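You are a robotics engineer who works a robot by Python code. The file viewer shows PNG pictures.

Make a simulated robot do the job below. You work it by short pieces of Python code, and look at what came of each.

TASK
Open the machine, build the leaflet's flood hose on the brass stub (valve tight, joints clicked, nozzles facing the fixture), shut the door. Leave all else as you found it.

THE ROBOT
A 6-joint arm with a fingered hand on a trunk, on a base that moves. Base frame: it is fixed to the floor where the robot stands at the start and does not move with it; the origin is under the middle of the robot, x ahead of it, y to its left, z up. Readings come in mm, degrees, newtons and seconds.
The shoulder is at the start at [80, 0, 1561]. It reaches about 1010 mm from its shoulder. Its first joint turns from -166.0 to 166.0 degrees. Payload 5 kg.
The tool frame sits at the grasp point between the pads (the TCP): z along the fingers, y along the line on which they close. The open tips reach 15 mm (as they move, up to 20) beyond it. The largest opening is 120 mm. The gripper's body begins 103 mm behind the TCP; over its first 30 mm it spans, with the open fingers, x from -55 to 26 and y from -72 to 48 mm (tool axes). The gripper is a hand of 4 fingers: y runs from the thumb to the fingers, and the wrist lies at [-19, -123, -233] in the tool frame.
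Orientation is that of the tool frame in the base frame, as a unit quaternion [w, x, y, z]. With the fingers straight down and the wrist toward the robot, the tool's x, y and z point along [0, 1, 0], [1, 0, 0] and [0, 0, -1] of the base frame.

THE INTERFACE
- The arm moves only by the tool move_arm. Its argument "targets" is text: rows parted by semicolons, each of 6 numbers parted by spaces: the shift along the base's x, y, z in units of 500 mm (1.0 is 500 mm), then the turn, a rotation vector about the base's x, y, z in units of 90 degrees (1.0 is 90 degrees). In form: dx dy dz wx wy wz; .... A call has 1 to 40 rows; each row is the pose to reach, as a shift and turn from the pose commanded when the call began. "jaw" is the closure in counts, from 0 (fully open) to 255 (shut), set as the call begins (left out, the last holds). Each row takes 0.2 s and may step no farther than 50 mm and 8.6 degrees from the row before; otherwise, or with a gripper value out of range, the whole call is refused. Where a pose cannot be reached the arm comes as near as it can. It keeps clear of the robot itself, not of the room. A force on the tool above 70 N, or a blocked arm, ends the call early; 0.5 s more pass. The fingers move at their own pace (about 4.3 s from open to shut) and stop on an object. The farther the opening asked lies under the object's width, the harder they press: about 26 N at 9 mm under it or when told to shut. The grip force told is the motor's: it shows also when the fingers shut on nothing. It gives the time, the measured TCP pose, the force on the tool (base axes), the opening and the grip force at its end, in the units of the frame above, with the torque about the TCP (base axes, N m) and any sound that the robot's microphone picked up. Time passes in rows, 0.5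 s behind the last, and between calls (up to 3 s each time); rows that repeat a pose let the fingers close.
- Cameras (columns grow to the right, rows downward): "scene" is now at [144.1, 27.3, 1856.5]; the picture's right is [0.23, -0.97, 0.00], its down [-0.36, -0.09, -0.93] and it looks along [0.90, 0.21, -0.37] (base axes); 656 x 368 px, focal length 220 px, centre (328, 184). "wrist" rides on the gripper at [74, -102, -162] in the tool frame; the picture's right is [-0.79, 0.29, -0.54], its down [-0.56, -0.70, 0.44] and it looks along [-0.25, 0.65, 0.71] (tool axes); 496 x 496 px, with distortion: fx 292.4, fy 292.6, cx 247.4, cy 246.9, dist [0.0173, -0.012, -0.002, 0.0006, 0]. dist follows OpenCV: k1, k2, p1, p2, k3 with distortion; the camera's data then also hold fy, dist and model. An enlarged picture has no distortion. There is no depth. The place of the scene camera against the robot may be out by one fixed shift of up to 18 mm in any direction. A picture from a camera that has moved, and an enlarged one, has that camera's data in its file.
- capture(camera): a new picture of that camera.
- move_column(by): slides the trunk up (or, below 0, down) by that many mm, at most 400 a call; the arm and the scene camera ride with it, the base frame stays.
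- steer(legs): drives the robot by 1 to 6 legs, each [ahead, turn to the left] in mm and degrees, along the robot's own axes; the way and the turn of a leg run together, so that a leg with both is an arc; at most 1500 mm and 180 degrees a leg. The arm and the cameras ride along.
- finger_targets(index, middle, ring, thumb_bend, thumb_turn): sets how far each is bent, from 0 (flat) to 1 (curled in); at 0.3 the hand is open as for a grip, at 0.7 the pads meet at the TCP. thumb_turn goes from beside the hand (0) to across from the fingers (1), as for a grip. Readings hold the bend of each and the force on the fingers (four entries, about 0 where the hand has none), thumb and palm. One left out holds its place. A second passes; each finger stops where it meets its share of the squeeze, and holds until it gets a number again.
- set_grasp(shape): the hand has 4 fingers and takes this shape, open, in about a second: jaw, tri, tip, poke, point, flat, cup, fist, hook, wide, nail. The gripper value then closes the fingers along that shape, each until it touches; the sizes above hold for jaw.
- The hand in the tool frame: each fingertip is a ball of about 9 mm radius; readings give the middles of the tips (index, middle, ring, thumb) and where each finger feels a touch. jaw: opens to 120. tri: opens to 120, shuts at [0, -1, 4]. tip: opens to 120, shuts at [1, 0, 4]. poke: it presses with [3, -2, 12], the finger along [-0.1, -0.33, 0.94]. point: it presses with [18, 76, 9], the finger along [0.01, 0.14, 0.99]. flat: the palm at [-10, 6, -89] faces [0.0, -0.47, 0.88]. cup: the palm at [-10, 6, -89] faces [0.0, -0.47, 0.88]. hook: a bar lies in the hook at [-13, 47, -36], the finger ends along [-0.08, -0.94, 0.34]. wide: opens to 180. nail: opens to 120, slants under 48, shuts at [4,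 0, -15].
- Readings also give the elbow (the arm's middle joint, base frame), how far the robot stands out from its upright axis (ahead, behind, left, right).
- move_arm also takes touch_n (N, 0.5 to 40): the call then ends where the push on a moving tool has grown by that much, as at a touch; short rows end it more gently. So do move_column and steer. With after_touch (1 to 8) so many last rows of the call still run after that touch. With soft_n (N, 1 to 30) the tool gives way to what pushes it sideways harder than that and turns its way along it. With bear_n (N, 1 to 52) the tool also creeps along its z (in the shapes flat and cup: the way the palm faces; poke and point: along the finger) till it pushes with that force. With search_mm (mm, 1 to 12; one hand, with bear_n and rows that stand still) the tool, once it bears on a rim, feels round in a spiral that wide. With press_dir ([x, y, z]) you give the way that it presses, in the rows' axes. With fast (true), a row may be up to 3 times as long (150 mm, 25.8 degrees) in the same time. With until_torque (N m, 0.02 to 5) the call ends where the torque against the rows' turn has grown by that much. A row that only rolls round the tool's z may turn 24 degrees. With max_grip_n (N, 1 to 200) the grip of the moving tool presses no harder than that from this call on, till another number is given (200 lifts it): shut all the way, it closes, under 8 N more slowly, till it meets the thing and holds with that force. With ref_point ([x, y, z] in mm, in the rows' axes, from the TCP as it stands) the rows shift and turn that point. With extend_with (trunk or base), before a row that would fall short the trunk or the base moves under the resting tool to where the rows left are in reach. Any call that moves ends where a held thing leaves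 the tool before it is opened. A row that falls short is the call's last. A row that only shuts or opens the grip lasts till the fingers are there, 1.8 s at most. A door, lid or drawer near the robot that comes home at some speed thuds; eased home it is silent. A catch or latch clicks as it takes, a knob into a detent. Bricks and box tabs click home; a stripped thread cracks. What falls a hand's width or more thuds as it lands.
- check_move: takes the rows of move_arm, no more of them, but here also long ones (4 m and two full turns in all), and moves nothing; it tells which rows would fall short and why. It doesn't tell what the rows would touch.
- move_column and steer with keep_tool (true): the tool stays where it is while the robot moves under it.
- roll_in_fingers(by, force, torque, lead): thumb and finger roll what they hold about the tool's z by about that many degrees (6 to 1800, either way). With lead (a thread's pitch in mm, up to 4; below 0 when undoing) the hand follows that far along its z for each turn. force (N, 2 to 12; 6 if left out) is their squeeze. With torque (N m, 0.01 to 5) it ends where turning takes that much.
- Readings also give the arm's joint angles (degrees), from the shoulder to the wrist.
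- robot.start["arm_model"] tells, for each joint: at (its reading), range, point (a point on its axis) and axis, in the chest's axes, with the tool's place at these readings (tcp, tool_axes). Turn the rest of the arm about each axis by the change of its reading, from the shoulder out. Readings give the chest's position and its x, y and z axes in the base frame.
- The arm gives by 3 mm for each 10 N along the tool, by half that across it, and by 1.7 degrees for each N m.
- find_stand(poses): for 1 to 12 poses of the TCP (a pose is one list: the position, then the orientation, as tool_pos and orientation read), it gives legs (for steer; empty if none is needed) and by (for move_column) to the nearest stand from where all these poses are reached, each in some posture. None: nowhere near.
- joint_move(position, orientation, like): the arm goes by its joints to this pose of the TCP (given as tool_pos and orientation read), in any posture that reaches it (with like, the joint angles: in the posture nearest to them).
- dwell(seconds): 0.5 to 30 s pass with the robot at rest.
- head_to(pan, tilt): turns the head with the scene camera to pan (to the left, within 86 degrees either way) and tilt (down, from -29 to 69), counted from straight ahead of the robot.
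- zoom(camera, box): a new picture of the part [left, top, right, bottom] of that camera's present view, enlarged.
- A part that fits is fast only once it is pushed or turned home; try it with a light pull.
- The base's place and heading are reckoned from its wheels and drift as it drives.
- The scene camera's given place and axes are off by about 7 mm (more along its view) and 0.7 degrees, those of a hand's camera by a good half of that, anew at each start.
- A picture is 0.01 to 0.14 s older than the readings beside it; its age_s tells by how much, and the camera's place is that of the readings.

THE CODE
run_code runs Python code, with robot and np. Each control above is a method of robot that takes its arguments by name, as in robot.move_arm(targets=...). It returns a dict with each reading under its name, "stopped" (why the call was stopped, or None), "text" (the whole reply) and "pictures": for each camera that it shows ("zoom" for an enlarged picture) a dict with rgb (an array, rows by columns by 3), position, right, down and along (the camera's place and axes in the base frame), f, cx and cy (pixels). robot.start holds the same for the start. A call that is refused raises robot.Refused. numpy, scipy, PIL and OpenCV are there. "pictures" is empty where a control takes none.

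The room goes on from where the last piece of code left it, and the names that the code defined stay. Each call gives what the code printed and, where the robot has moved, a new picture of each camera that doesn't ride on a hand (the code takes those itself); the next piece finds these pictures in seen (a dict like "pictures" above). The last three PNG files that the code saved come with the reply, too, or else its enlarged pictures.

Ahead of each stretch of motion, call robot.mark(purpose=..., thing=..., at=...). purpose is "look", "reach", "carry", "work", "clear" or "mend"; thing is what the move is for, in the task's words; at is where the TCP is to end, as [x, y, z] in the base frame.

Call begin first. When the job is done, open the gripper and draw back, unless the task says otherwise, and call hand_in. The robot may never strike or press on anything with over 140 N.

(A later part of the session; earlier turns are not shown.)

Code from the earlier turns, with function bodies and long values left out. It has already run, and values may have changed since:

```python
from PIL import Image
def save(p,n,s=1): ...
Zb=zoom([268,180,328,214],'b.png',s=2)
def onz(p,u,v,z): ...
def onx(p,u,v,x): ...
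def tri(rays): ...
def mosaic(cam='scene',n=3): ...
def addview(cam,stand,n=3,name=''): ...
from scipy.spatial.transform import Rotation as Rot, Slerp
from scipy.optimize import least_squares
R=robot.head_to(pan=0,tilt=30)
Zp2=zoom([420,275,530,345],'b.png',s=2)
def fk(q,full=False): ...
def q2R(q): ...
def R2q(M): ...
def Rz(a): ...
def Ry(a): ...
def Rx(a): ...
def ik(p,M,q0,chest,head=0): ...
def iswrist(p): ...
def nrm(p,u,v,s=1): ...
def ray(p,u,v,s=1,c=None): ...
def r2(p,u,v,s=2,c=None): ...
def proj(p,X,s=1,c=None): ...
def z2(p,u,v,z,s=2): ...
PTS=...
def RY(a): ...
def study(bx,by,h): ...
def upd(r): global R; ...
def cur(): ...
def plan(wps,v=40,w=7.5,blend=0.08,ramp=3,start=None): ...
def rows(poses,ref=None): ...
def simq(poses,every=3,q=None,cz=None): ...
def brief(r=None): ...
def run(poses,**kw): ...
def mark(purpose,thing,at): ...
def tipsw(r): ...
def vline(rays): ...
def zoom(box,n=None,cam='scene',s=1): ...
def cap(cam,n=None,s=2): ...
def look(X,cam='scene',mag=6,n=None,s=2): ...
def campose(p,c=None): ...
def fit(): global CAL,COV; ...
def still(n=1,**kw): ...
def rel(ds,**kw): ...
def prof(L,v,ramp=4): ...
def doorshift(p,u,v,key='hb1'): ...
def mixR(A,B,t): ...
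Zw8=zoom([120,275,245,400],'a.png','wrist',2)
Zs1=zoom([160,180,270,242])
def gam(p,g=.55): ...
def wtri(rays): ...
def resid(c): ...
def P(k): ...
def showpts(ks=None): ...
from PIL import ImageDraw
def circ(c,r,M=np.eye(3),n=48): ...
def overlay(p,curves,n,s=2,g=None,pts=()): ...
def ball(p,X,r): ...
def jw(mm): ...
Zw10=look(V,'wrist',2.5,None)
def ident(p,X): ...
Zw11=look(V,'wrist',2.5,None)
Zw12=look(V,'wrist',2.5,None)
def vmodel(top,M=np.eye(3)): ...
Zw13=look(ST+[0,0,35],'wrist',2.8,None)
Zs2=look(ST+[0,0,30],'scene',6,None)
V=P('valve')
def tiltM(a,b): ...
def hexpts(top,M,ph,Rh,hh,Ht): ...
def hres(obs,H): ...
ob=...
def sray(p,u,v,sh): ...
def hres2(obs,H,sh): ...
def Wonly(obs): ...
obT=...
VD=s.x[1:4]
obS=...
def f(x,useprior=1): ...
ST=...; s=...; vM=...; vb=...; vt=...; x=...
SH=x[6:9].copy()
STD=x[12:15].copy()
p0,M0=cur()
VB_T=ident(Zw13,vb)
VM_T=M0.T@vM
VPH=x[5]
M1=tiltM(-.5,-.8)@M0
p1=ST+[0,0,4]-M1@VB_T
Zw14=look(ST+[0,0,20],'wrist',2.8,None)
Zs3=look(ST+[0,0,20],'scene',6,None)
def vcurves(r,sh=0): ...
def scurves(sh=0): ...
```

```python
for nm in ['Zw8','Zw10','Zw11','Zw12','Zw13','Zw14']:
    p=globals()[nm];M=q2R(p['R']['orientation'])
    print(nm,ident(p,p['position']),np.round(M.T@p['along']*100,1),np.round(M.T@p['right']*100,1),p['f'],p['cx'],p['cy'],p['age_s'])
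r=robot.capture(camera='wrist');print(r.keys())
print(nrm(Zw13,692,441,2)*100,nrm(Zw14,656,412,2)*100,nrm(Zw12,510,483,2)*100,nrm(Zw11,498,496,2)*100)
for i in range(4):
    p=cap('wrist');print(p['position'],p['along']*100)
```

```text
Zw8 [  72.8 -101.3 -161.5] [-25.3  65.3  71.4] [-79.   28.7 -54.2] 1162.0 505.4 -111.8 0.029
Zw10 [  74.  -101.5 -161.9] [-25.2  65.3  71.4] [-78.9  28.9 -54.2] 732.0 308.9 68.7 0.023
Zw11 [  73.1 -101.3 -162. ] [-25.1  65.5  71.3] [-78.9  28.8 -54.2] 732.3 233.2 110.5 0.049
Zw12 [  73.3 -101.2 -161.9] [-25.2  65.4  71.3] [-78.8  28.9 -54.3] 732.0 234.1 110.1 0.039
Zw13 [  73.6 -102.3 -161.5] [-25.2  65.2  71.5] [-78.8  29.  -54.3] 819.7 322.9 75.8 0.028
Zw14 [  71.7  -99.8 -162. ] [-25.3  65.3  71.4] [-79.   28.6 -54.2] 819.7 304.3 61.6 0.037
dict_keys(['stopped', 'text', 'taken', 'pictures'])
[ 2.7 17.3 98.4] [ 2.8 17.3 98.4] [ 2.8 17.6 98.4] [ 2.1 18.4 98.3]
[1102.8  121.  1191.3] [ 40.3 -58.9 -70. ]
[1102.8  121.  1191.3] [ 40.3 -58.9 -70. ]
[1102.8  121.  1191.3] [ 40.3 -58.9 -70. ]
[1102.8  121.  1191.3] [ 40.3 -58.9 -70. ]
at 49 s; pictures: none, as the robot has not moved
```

```python
MT=np.array([73.6,-101.7,-161.8])
_A=np.array([[-78.9,28.85,-54.25],[0,0,0],[-25.2,65.35,71.4]]).T/100;_A[:,1]=np.cross(_A[:,2],_A[:,0]);U,_,Vt=np.linalg.svd(_A);MR=U@Vt
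def toolof(p):
    campose(p);M=p['_M']@MR.T;return np.array(p['position'])-M@MT,M
def settle():
    global R
    p,M=toolof(cap('wrist'));R=dict(R);R['tool_pos']=[round(float(a),2) for a in p];R['orientation']=R2q(M)
    print('   rest',p,'yaw %.1f'%np.degrees(np.arctan2(M[1,1],M[0,1])),M[:,2]*57.3);return p,M
def ident(p,X):
    o,M=toolof(p);return M.T@(X-o)
settle()
def crop(p,box,n,s=5,g=.6,curves=()):
    im=Image.fromarray(gam(p,g));im=im.resize((im.width*s,im.height*s),Image.LANCZOS);d=ImageDraw.Draw(im)
    for c in curves: d.line([tuple(x) for x in proj(p,np.array(c),s)],fill=(0,255,0),width=1)
    im.crop([int(b*s/2) for b in box]).save(n)
VB_T=ident(Zw13,vb);VM_T=toolof(Zw13)[1].T@vM
crop(Zs3,[560,260,860,540],'a.png',6)
crop(Zs3,[560,260,860,540],'b.png',6,curves=vcurves(R,-SH)+scurves(-SH))
H=hexpts(vt-SH,vM,VPH,*VD)
crop(Zs2,[540,240,840,520],'c.png',6,curves=[circ(vt-SH,5.2),np.r_[H['b'],H['b'][:1]]]+scurves(-SH))
p,M=cur();print('bottom-stub',p+M@VB_T-ST)
```

```text
rest [1146.7    0.6 1031.6] yaw -34.9 [  0.9  -0.7 -57.3]
bottom-stub [-0.2 -2.1  3.3]
at 49 s; pictures: a.png, b.png, c.png
```

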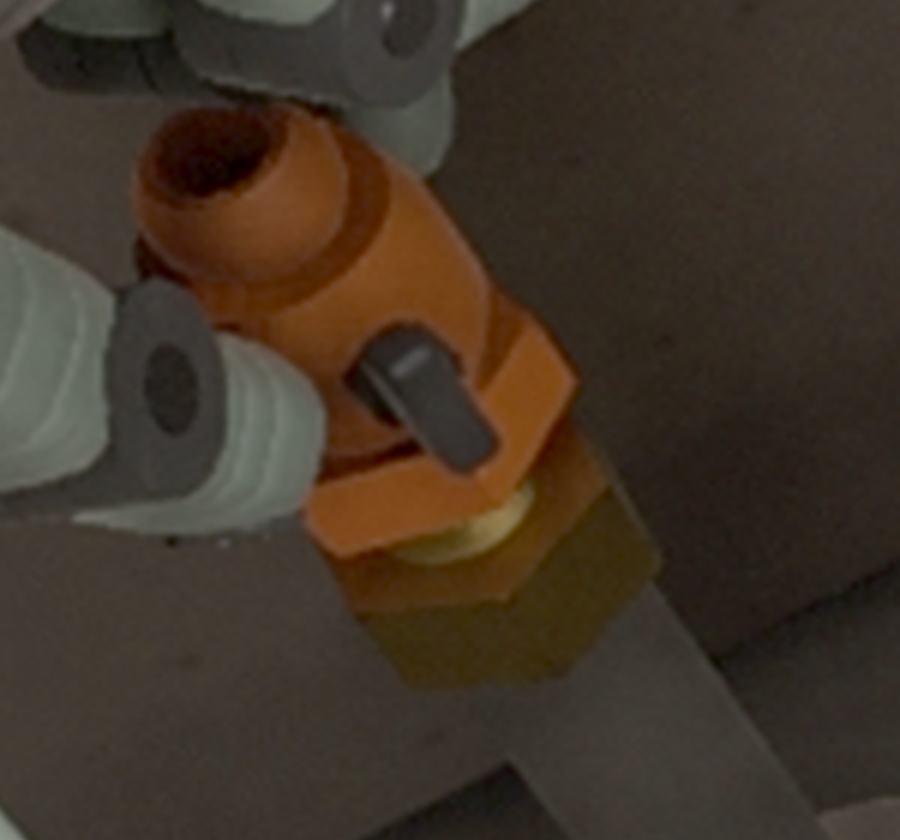

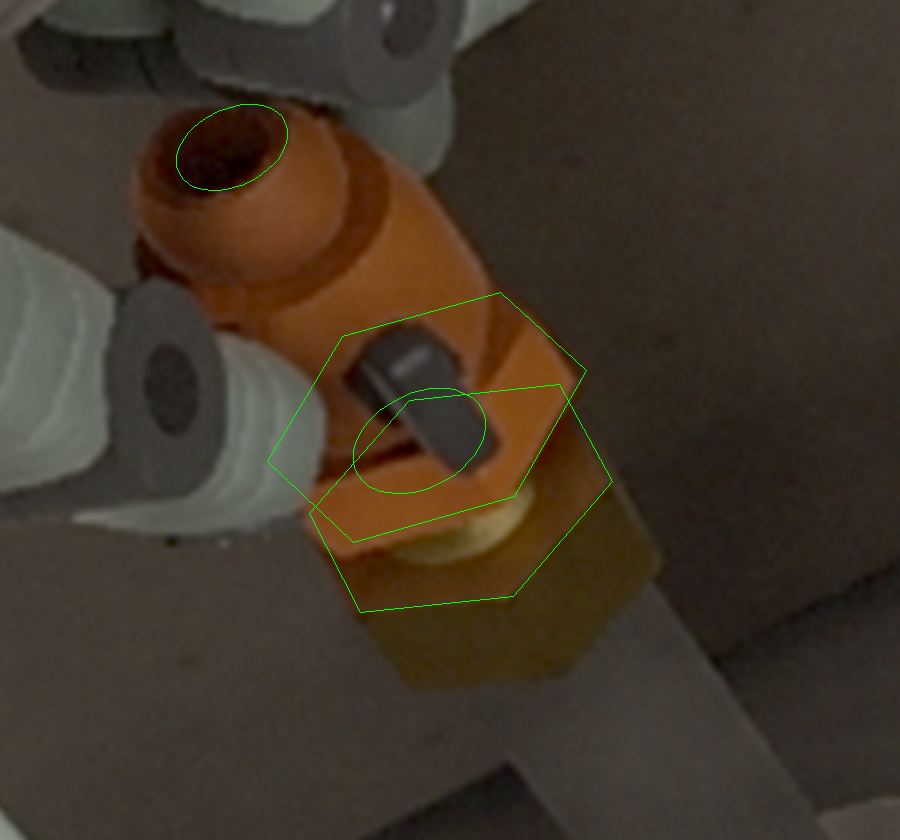

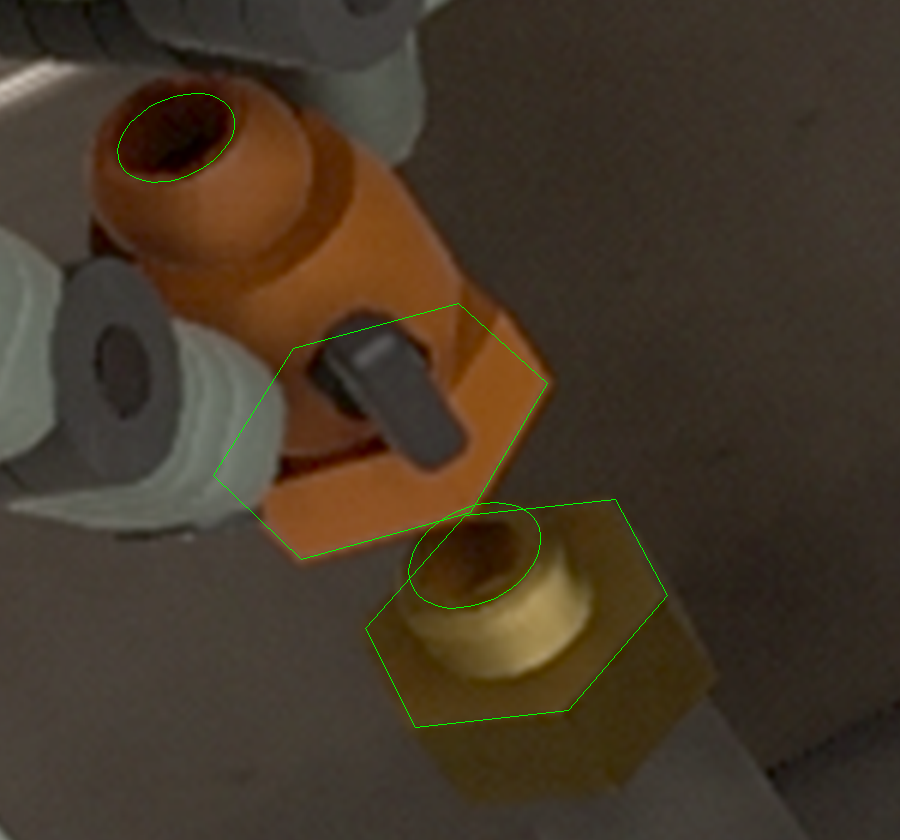

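```python
Zw15=look(ST+[0,0,20],'wrist',2.8,None);Zs4=look(ST+[0,0,20],'scene',6,None)
print(Zw15['position'],Zw14['position'],Zs4['position'],Zs3['position'],Zs2['position'],Zs1['position'])
crop(Zw15,[220,330,720,730],'a.png',4,curves=vcurves(R)+scurves())
crop(Zw14,[220,330,720,730],'b.png',4,curves=vcurves(R)+scurves())
crop(Zs4,[560,260,860,540],'c.png',6,curves=vcurves(R,-SH)+scurves(-SH))
```

```text
[1102.8  121.  1191.3] [1102.8  121.  1191.3] [ 520.3 -124.4 1703.7] [ 520.3 -124.4 1703.7] [ 520.1 -124.6 1703.7] [ 520.1 -124.9 1703.8]
at 49 s; pictures: a.png, b.png, c.png
```

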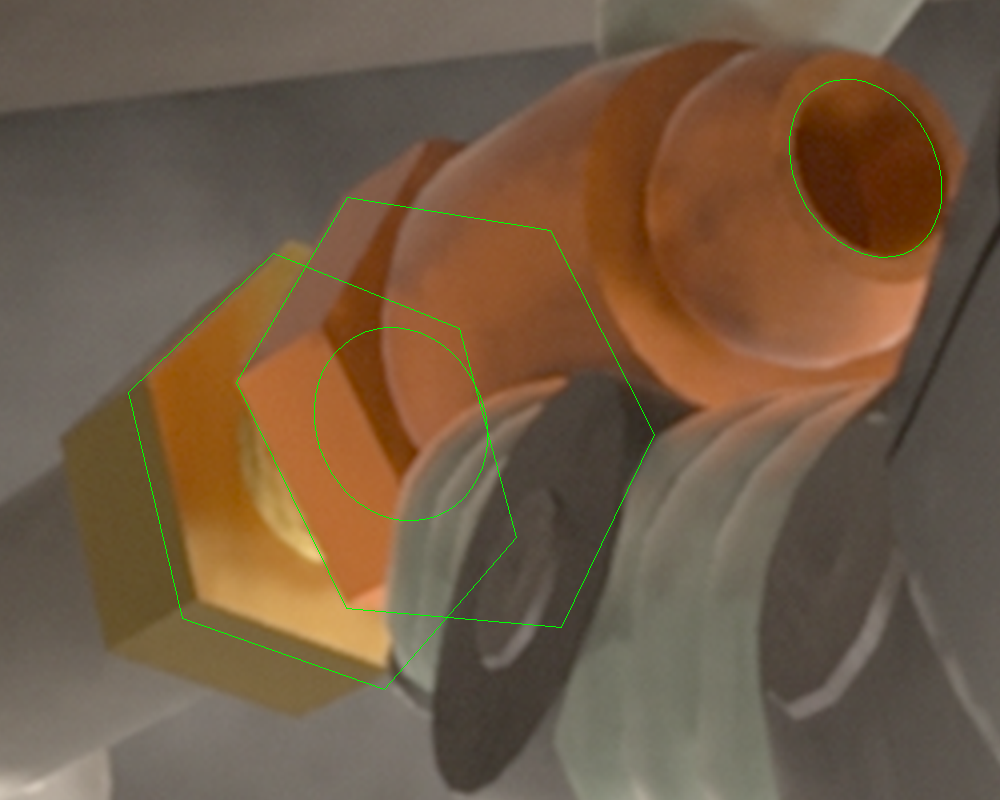

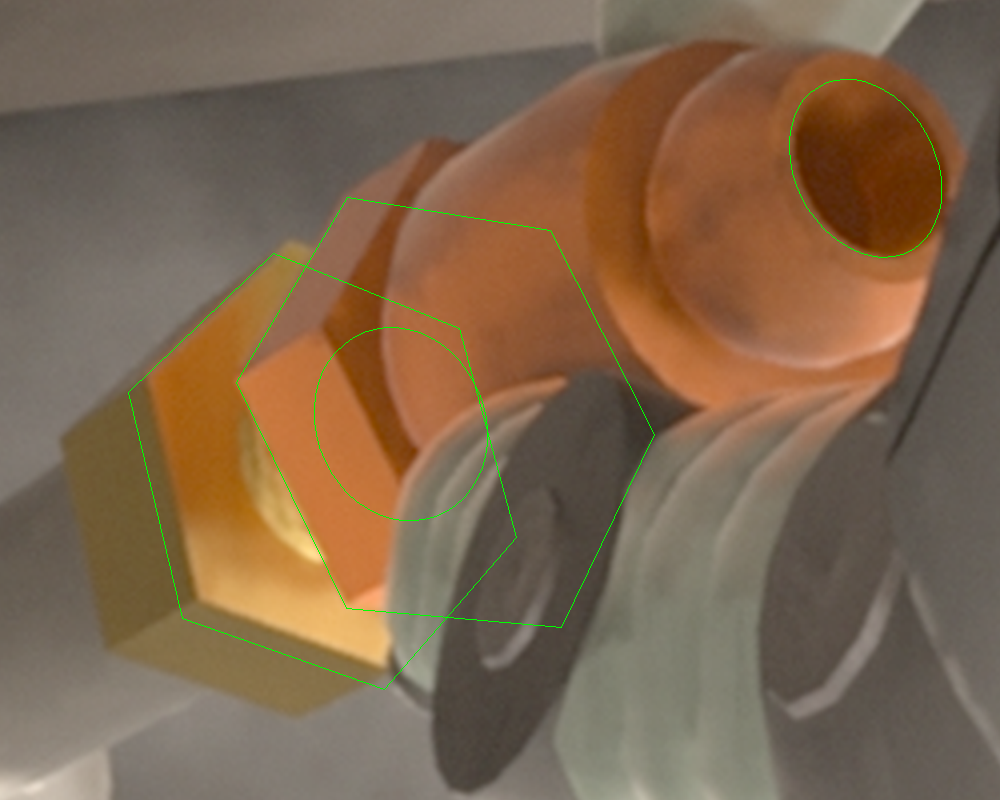

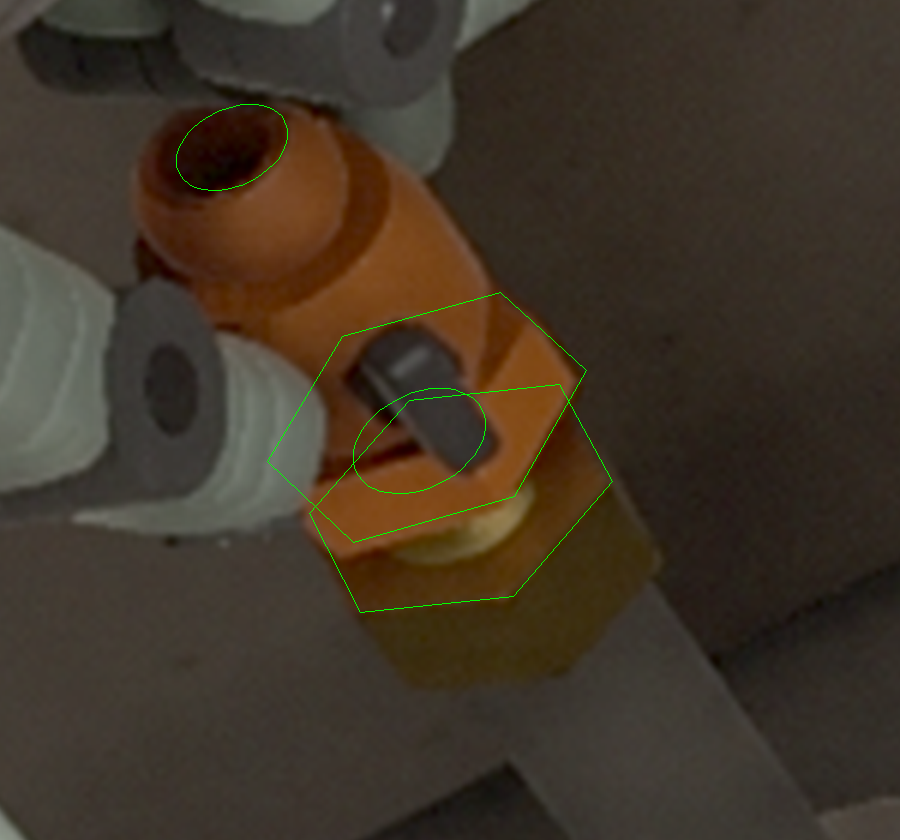

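```python
mark('work','valve',(1147,2.5,1025))
rel([(0.7,0.4,-1.5)]+[(0.7,0.4,-2)]*8,bear_n=4,press_dir=[0,0,-1])
Zw16=look(ST+[0,0,20],'wrist',2.8,None);Zs5=look(ST+[0,0,20],'scene',6,None)
crop(Zw16,[200,300,740,760],'a.png',4,curves=vcurves(R)+scurves())
crop(Zs5,[560,260,860,540],'c.png',6,curves=vcurves(R,-SH)+scurves(-SH))
p,M=cur();print('bottom-stub',p+M@VB_T-ST)
```

```text
t 51.3 pos [1146.7, 3.3, 1021.6] yaw -34.8 z [  0.9  -0.4 -57.3] | stopped: None
   ft_force: [-0.5, -0.2, 3.2] | mean force: [-0.19, 0.17, 1.51] | ft_torque: [0.04, 0.08, 0.0] | grip_width: 20.9 | gripper_force: 11.6 | bend: [0.63, 1.0, 1.0, 0.63, 1.0] | finger forces: [10.5, 0.0, 0.1, 0.0, 10.8, 0.0] | fingertips: [[0.9, 18.8, 4.6], [-10.9, -2.7, -69.5], [-33.2, -4.6, -78.3], [0.6, -19.5, 4.3]] | touch: [[0.2, 13.0, 5.6], -, -, [-0.5, -13.2, 3.9]] | joint angles: [-33.4, 30.9, 0.0, 85.7, -28.3, -89.9, 43.5] | joints allow a turn about the tool's z of: [80.0, -140.0] | robot x, y, heading: [408.0, -67.8, -17.8] | chest position: [412.3, -65.7, 1463.4]
bottom-stub [-0.3  0.8 -6.7]
at 51 s; pictures: scene, a.png, c.png
```

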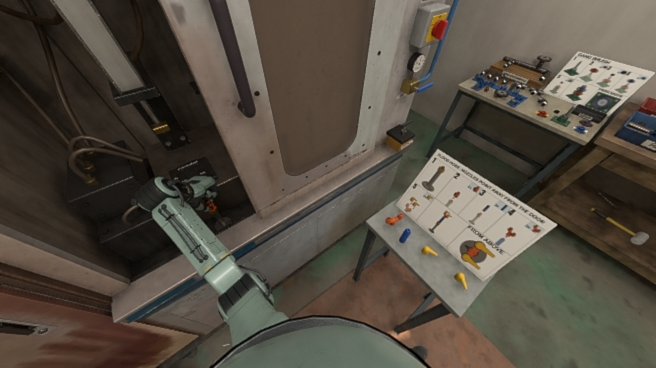

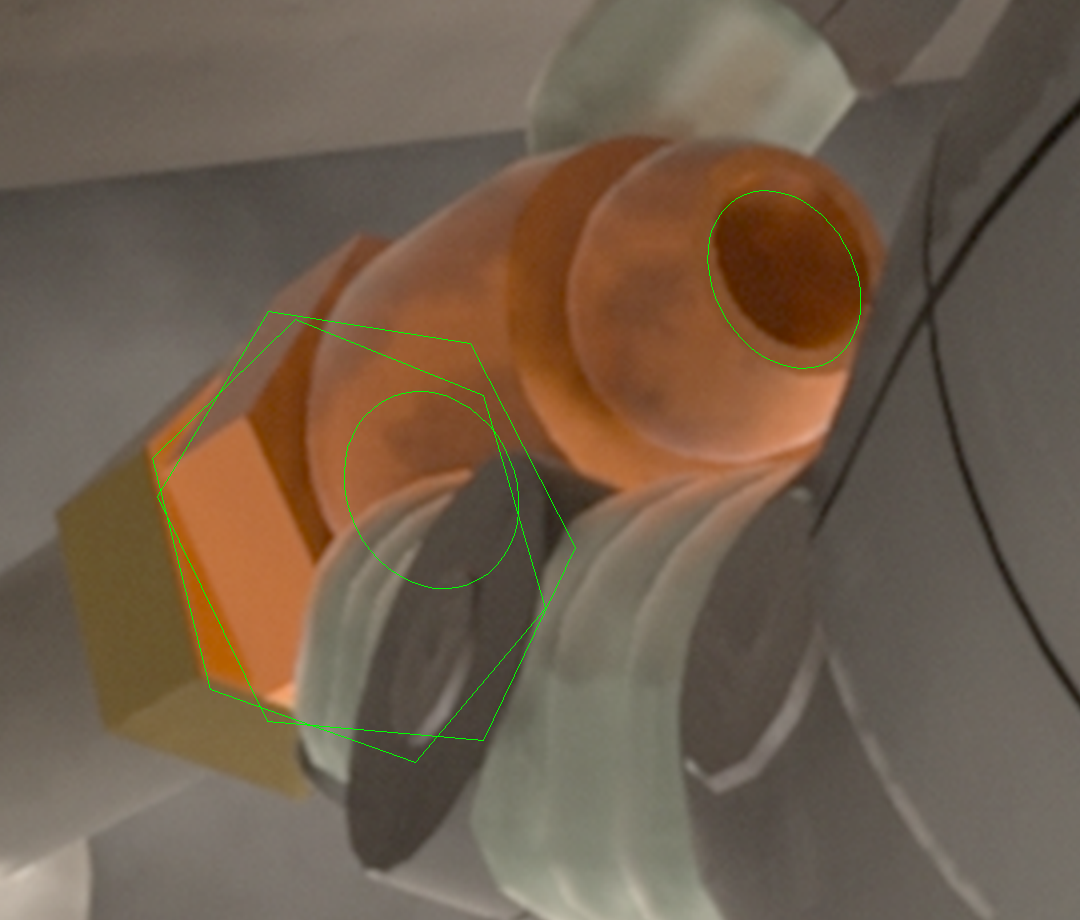

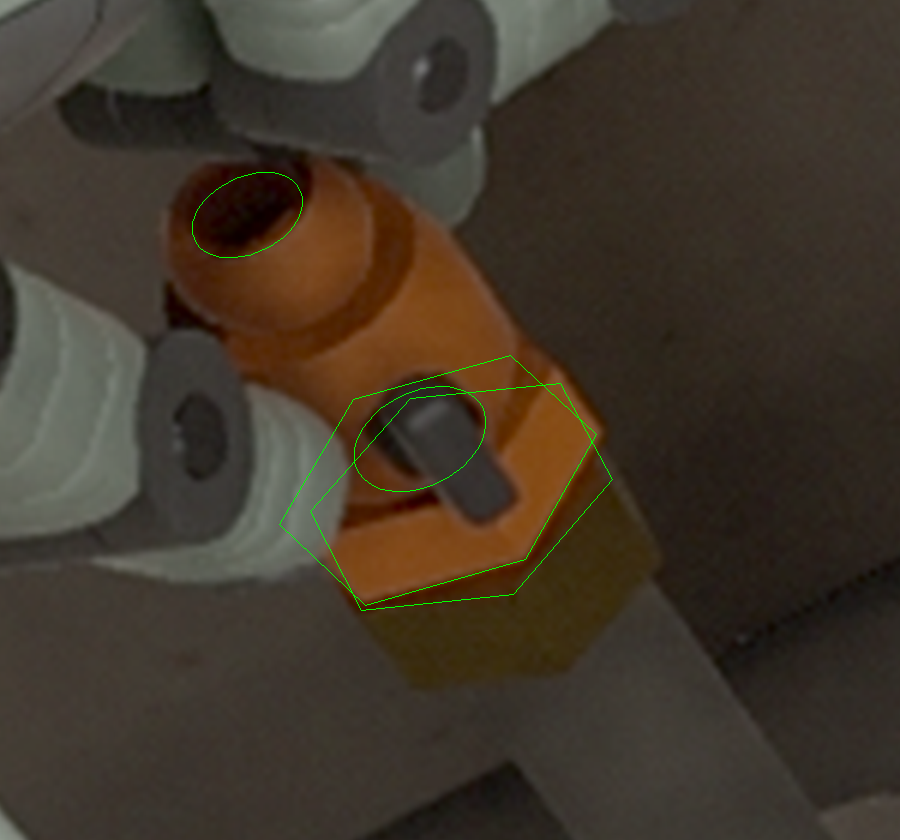

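```python
p0,M0=cur();Ms=RY(-35)
dw=np.degrees(Rot.from_matrix(Ms@M0.T).as_rotvec());dw[2]=0
tg=np.array([ST[0],ST[1],1040.7])+Ms[:,1]*0.8
d=tg-p0;print(d,dw)
rel([(0,0,0.5,0,0,0),(0,0,1,0,0,0),(0,0,1.5,0,0,0)]+[np.r_[d*f+[0,0,1.2],dw*f] for f in (.25,.55,.85,1)],jaw=jw(33))
Zw17=look(ST+[0,0,25],'wrist',2.8,None);Zs6=look(ST+[0,0,20],'scene',6,None)
def vstate(z,ph,sh=0):
    t=np.array([ST[0],ST[1],z+VD[2]])+sh;H=hexpts(t,np.eye(3),ph,*VD);return [circ(t,5.2),np.r_[H['b'],H['b'][:1]]]
overlay(Zw17,vstate(993.8,199)+scurves(),'a.png',g=.7)
crop(Zs6,[500,200,860,540],'c.png',6,curves=vstate(993.8,199,-SH)+scurves(-SH))
```

```text
[ 0.7 -0.8 19.1] [0.4 0.9 0. ]
t 54.2 pos [1147.4, 2.8, 1040.1] yaw -34.8 z [  0.3  -0.1 -57.3] | stopped: None
   ft_force: [0.1, 0.3, -0.4] | ft_torque: [0.02, -0.03, 0.0] | grip_width: 32.7 | gripper_force: 0.0 | bend: [0.58, 0.93, 0.95, 0.59, 1.0] | finger forces: [0.0, 0.1, 0.0, 0.0, 0.0, 0.1] | fingertips: [[0.4, 26.0, 4.9], [-11.2, -3.1, -56.9], [-32.9, -8.3, -65.3], [0.2, -26.3, 4.5]] | joint angles: [-33.1, 32.3, 0.0, 86.8, -27.6, -92.7, 42.0] | joints allow a turn about the tool's z of: [80.0, -140.0] | robot x, y, heading: [408.0, -67.8, -17.8] | chest position: [413.0, -65.6, 1463.4]
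at 54 s; pictures: scene, a.png, c.png
```

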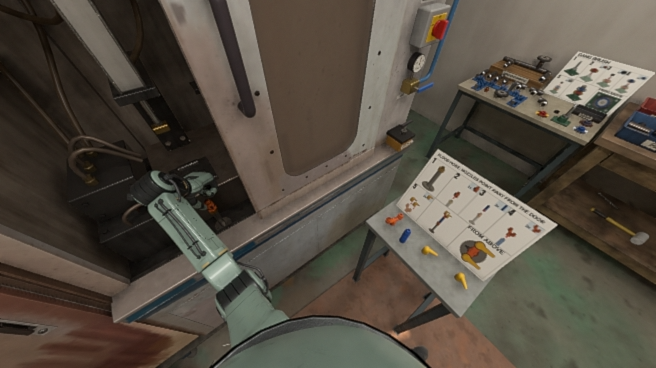

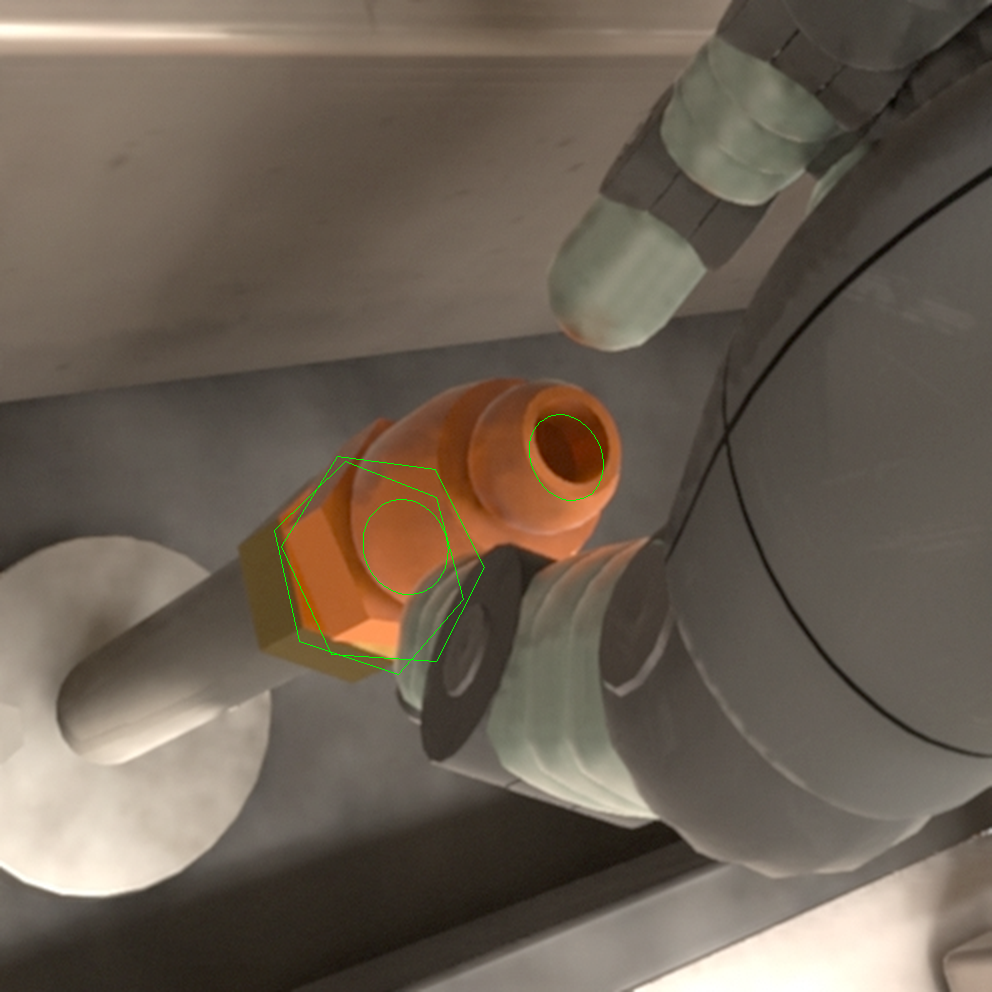

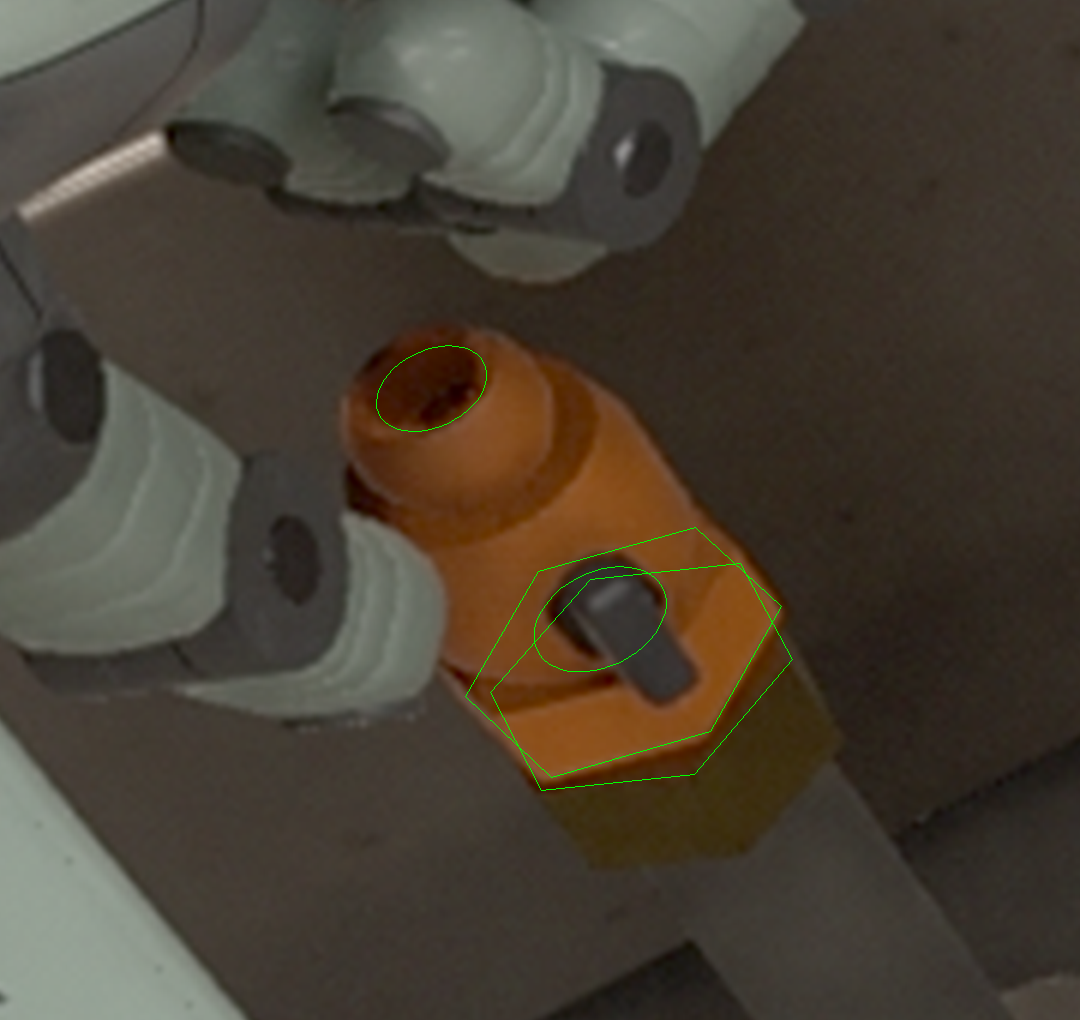

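```python
mark('work','valve',(1147,2.5,1036))
r=upd(robot.roll_in_fingers(by=360,force=7,lead=1.4));brief()
Zw18=look(ST+[0,0,25],'wrist',2.8,None);Zs7=look(ST+[0,0,20],'scene',6,None)
overlay(Zw18,vstate(993.8,199)+scurves(),'a.png',g=.7)
crop(Zs7,[500,200,860,540],'c.png',6,curves=vstate(993.8,199,-SH)+scurves(-SH))
```

```text
t 75.4 pos [1147.6, 1.6, 1038.3] yaw -34.8 z [  0.1  -0.1 -57.3] | stopped: None
   ft_force: [-0.5, 0.8, -0.2] | mean force: [-0.1, 0.14, 0.05] | ft_torque: [0.01, 0.01, -0.04] | grip_width: 20.0 | gripper_force: 0.1 | bend: [0.63, 0.96, 0.98, 0.65, 1.0] | finger forces: [0.0, 0.0, 0.0, 0.0, 0.1, 0.0] | fingertips: [[6.0, 18.7, 4.8], [-10.8, -3.3, -60.8], [-32.7, -6.9, -70.3], [-3.6, -19.8, 3.2]] | joint angles: [-33.0, 32.3, 0.0, 86.7, -27.5, -92.6, 42.1] | robot x, y, heading: [408.0, -67.8, -17.8] | chest position: [412.9, -65.6, 1463.4] | fingers rolled: 360.0 | strokes: 9
at 75 s; pictures: scene, a.png, c.png
```

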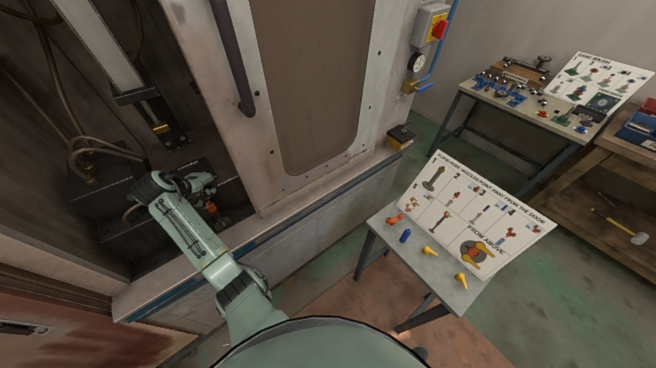

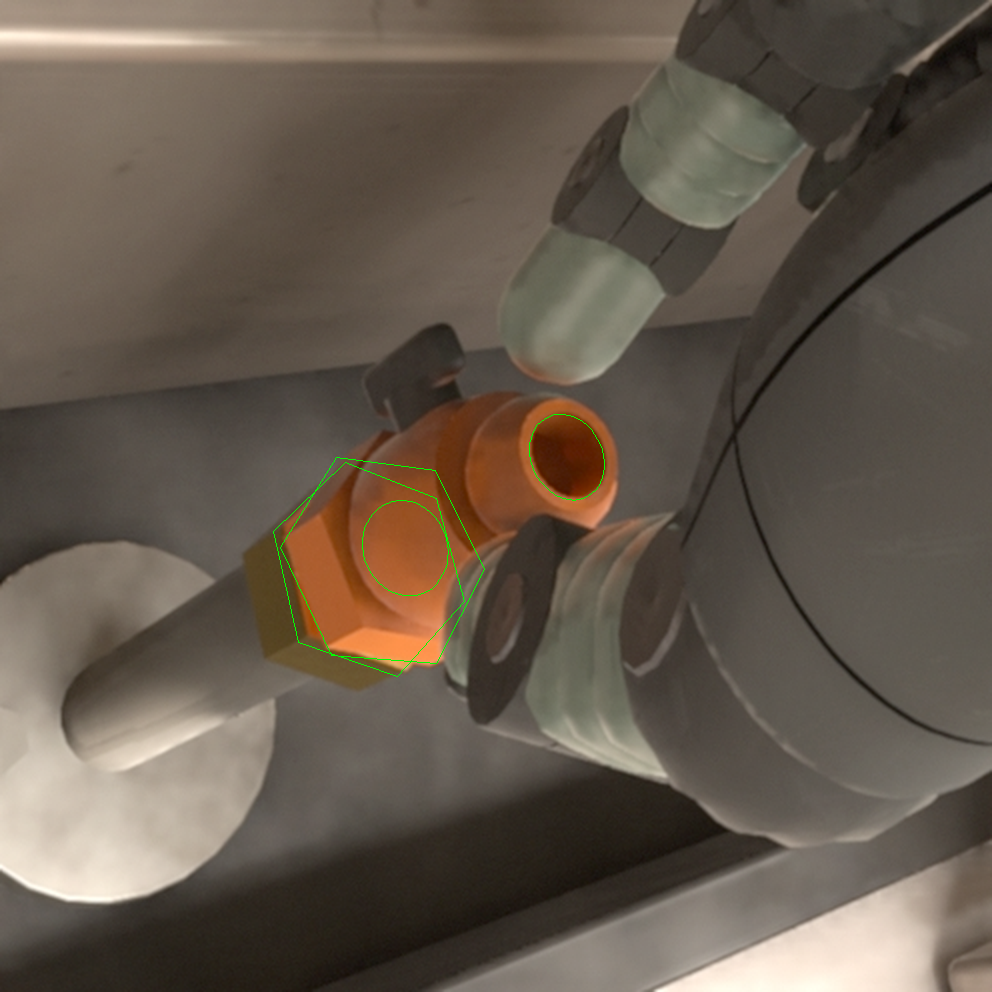

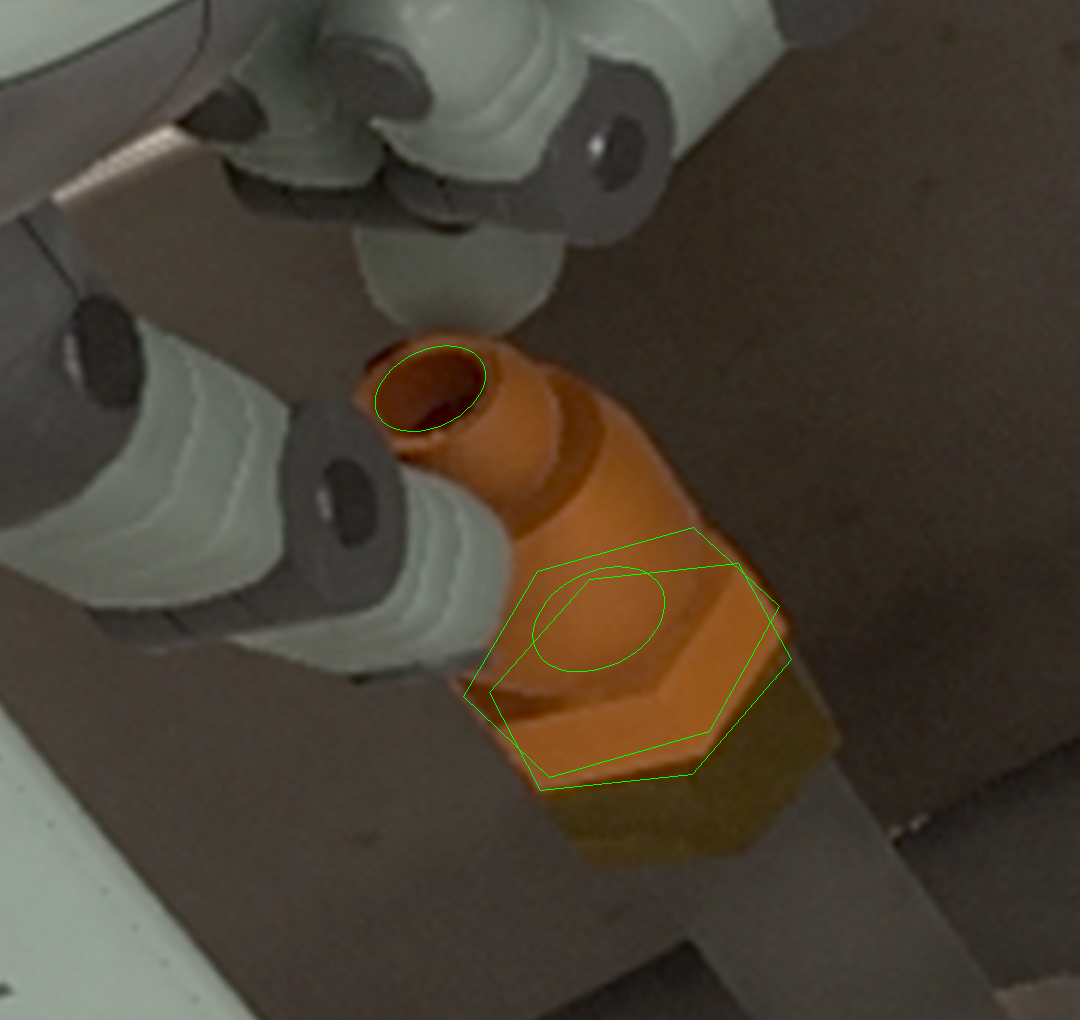

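```python
r=upd(robot.roll_in_fingers(by=600,force=9,lead=0.9));brief()
Zw19=look(ST+[0,0,25],'wrist',2.8,None);Zs8=look(ST+[0,0,20],'scene',6,None)
overlay(Zw19,vstate(993.8,199)+scurves(),'a.png',g=.7)
crop(Zs8,[500,200,860,540],'c.png',6,curves=vstate(993.8,199,-SH)+scurves(-SH))
```

```text
t 110.5 pos [1151.2, 12.1, 1037.6] yaw 65.3 z [ -0.1  -0.6 -57.3] | stopped: the arm was blocked (forearm on something outside); the commanded pose is now the measured one
   ft_force: [-1.1, -4.5, 3.0] | ft_torque: [-0.11, 0.06, 0.02] | grip_width: 23.5 | gripper_force: 0.0 | bend: [0.61, 0.93, 0.95, 0.63, 1.0] | finger forces: [0.1, 0.1, 0.0, 0.0, 5.1, 0.0] | fingertips: [[2.2, 21.1, 4.5], [-12.5, -3.9, -56.6], [-32.6, -7.8, -65.3], [-1.9, -26.6, 3.8]] | touch: [-, -, -, [-1.5, -18.9, 7.7]] | joint angles: [-16.6, 41.5, 0.0, 70.1, 33.2, -94.2, -59.0] | the forearm leant on something, up to 63 N | robot x, y, heading: [407.9, -67.7, -17.8] | chest position: [411.6, -65.8, 1464.0] | hardest press of base, trunk or arm so far: 59 N | stops so far: 1 | stopped: the arm was blocked (forearm on something outside); the commanded pose is now the measured one | fingers rolled: 441.0 | strokes: 10
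at 110 s; hardest press of base, trunk or arm so far: 59 N; pictures: scene, a.png, c.png
```

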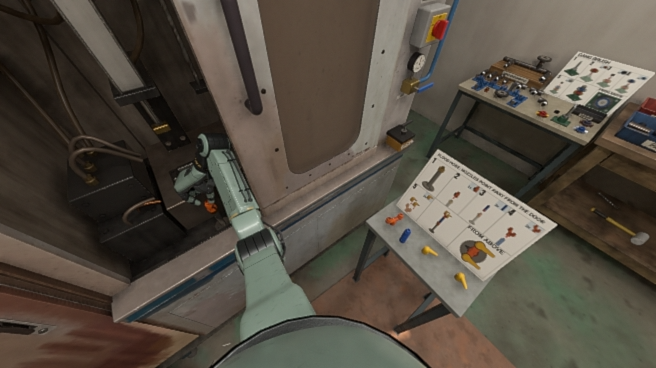

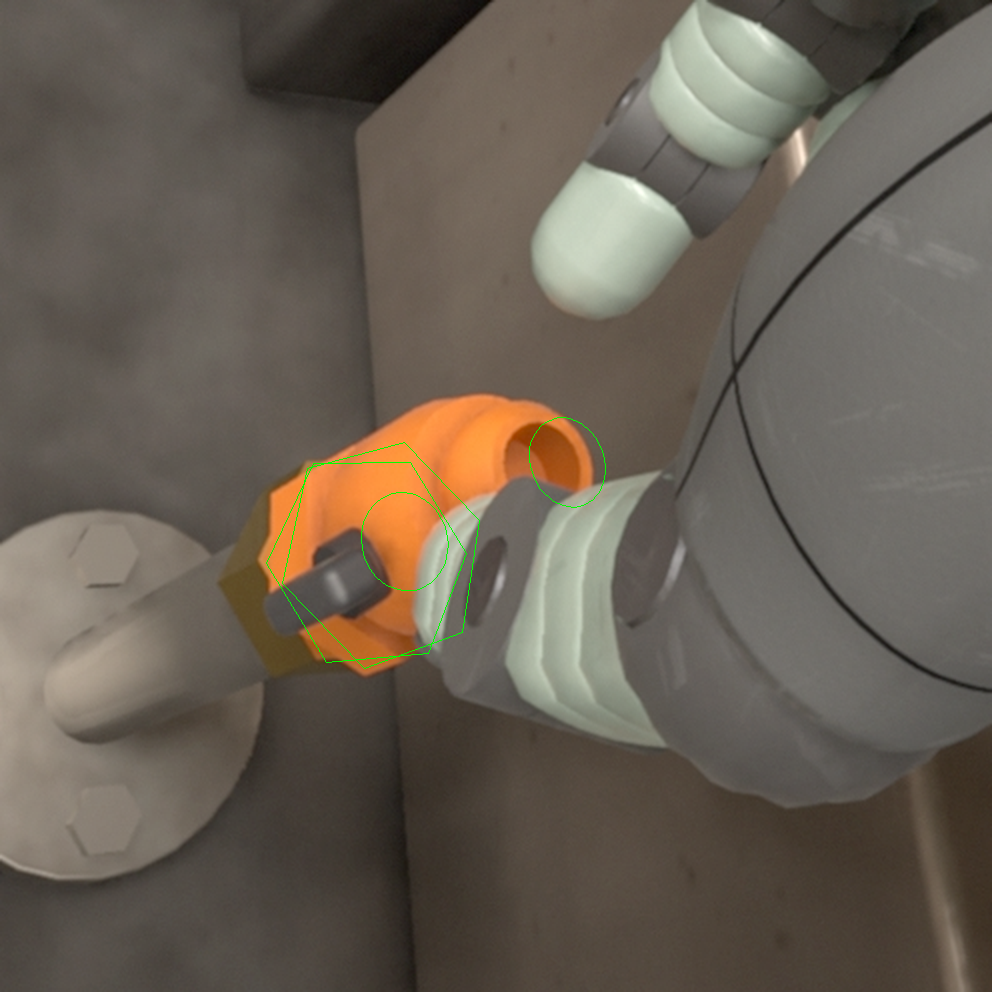

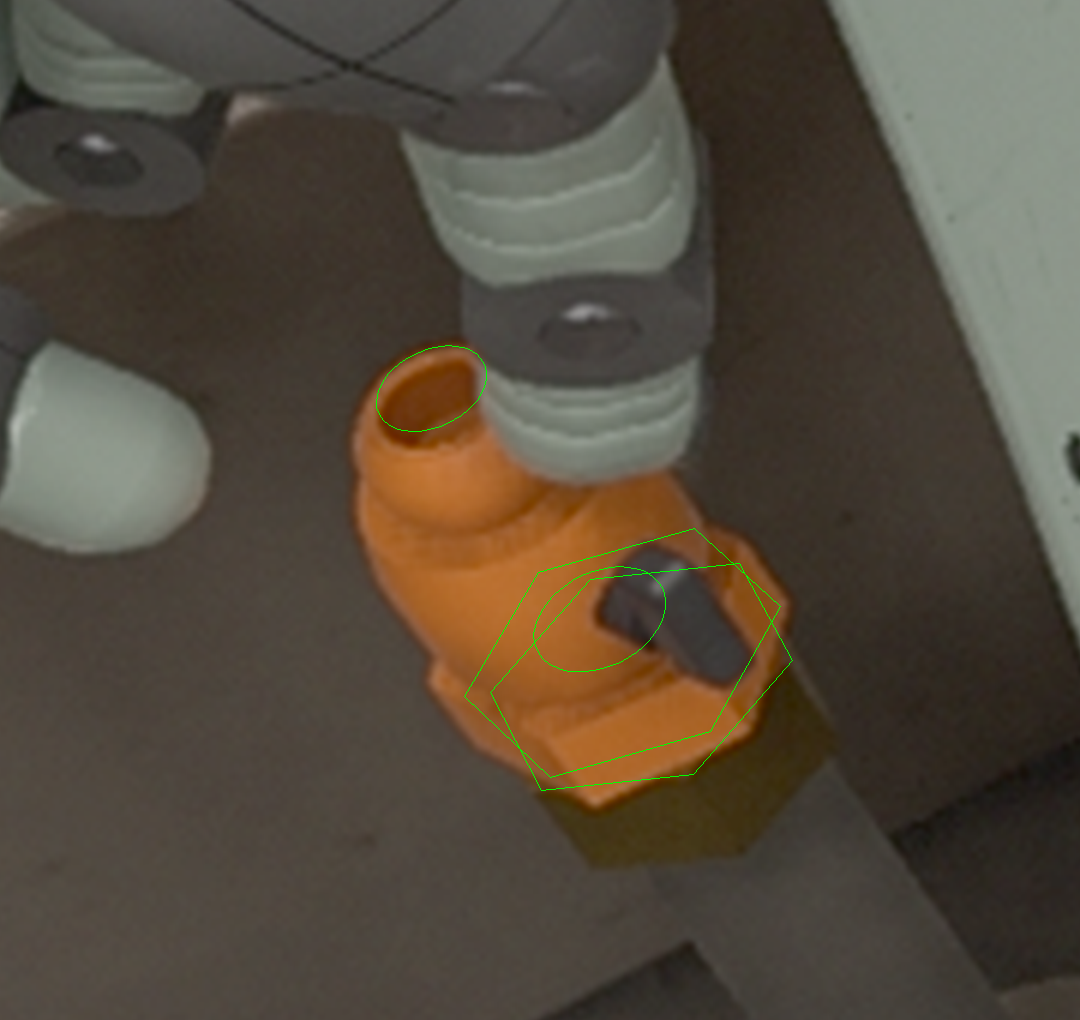

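```python
print(R['text'])
Zx=zoom([150,110,330,260],'a.png',s=2)
cap('wrist','b.png')
```

```text
t: 110.5
tool_pos: [1151.2, 12.1, 1037.6]
orientation: [0.0, 0.214, 0.977, -0.005]
ft_force: [-1.1, -4.5, 3.0]
ft_torque: [-0.11, 0.06, 0.02]
grip_width: 23.5
gripper_force: 0.0
shape: tip
bend: [0.61, 0.93, 0.95, 0.63, 1.0]
finger forces: [0.1, 0.1, 0.0, 0.0, 5.1, 0.0]
fingertips: [[2.2, 21.1, 4.5], [-12.5, -3.9, -56.6], [-32.6, -7.8, -65.3], [-1.9, -26.6, 3.8]]
touch: [-, -, -, [-1.5, -18.9, 7.7]]
joint angles: [-16.6, 41.5, 0.0, 70.1, 33.2, -94.2, -59.0]
elbow: [786.3, -95.9, 1182.3]
the forearm leant on something, up to 63 N
trunk travel left (down, up): [-740.0, 100.0]
robot x, y, heading: [407.9, -67.7, -17.8]
stands out: [740.0, 296.0, 356.0, 338.0]
chest position: [411.6, -65.8, 1464.0]
chest axes: [[0.9513, -0.3084, 0.0004], [0.3084, 0.9513, 0.0], [-0.0004, 0.0001, 1.0]]
head pan, tilt: [-14.0, 50.1]
hardest press of base, trunk or arm so far: 59 N
stops so far: 1
stopped: the arm was blocked (forearm on something outside); the commanded pose is now the measured one
fingers rolled: 441.0
strokes: 10
at 110 s; hardest press of base, trunk or arm so far: 59 N; pictures: a.png, b.png
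```

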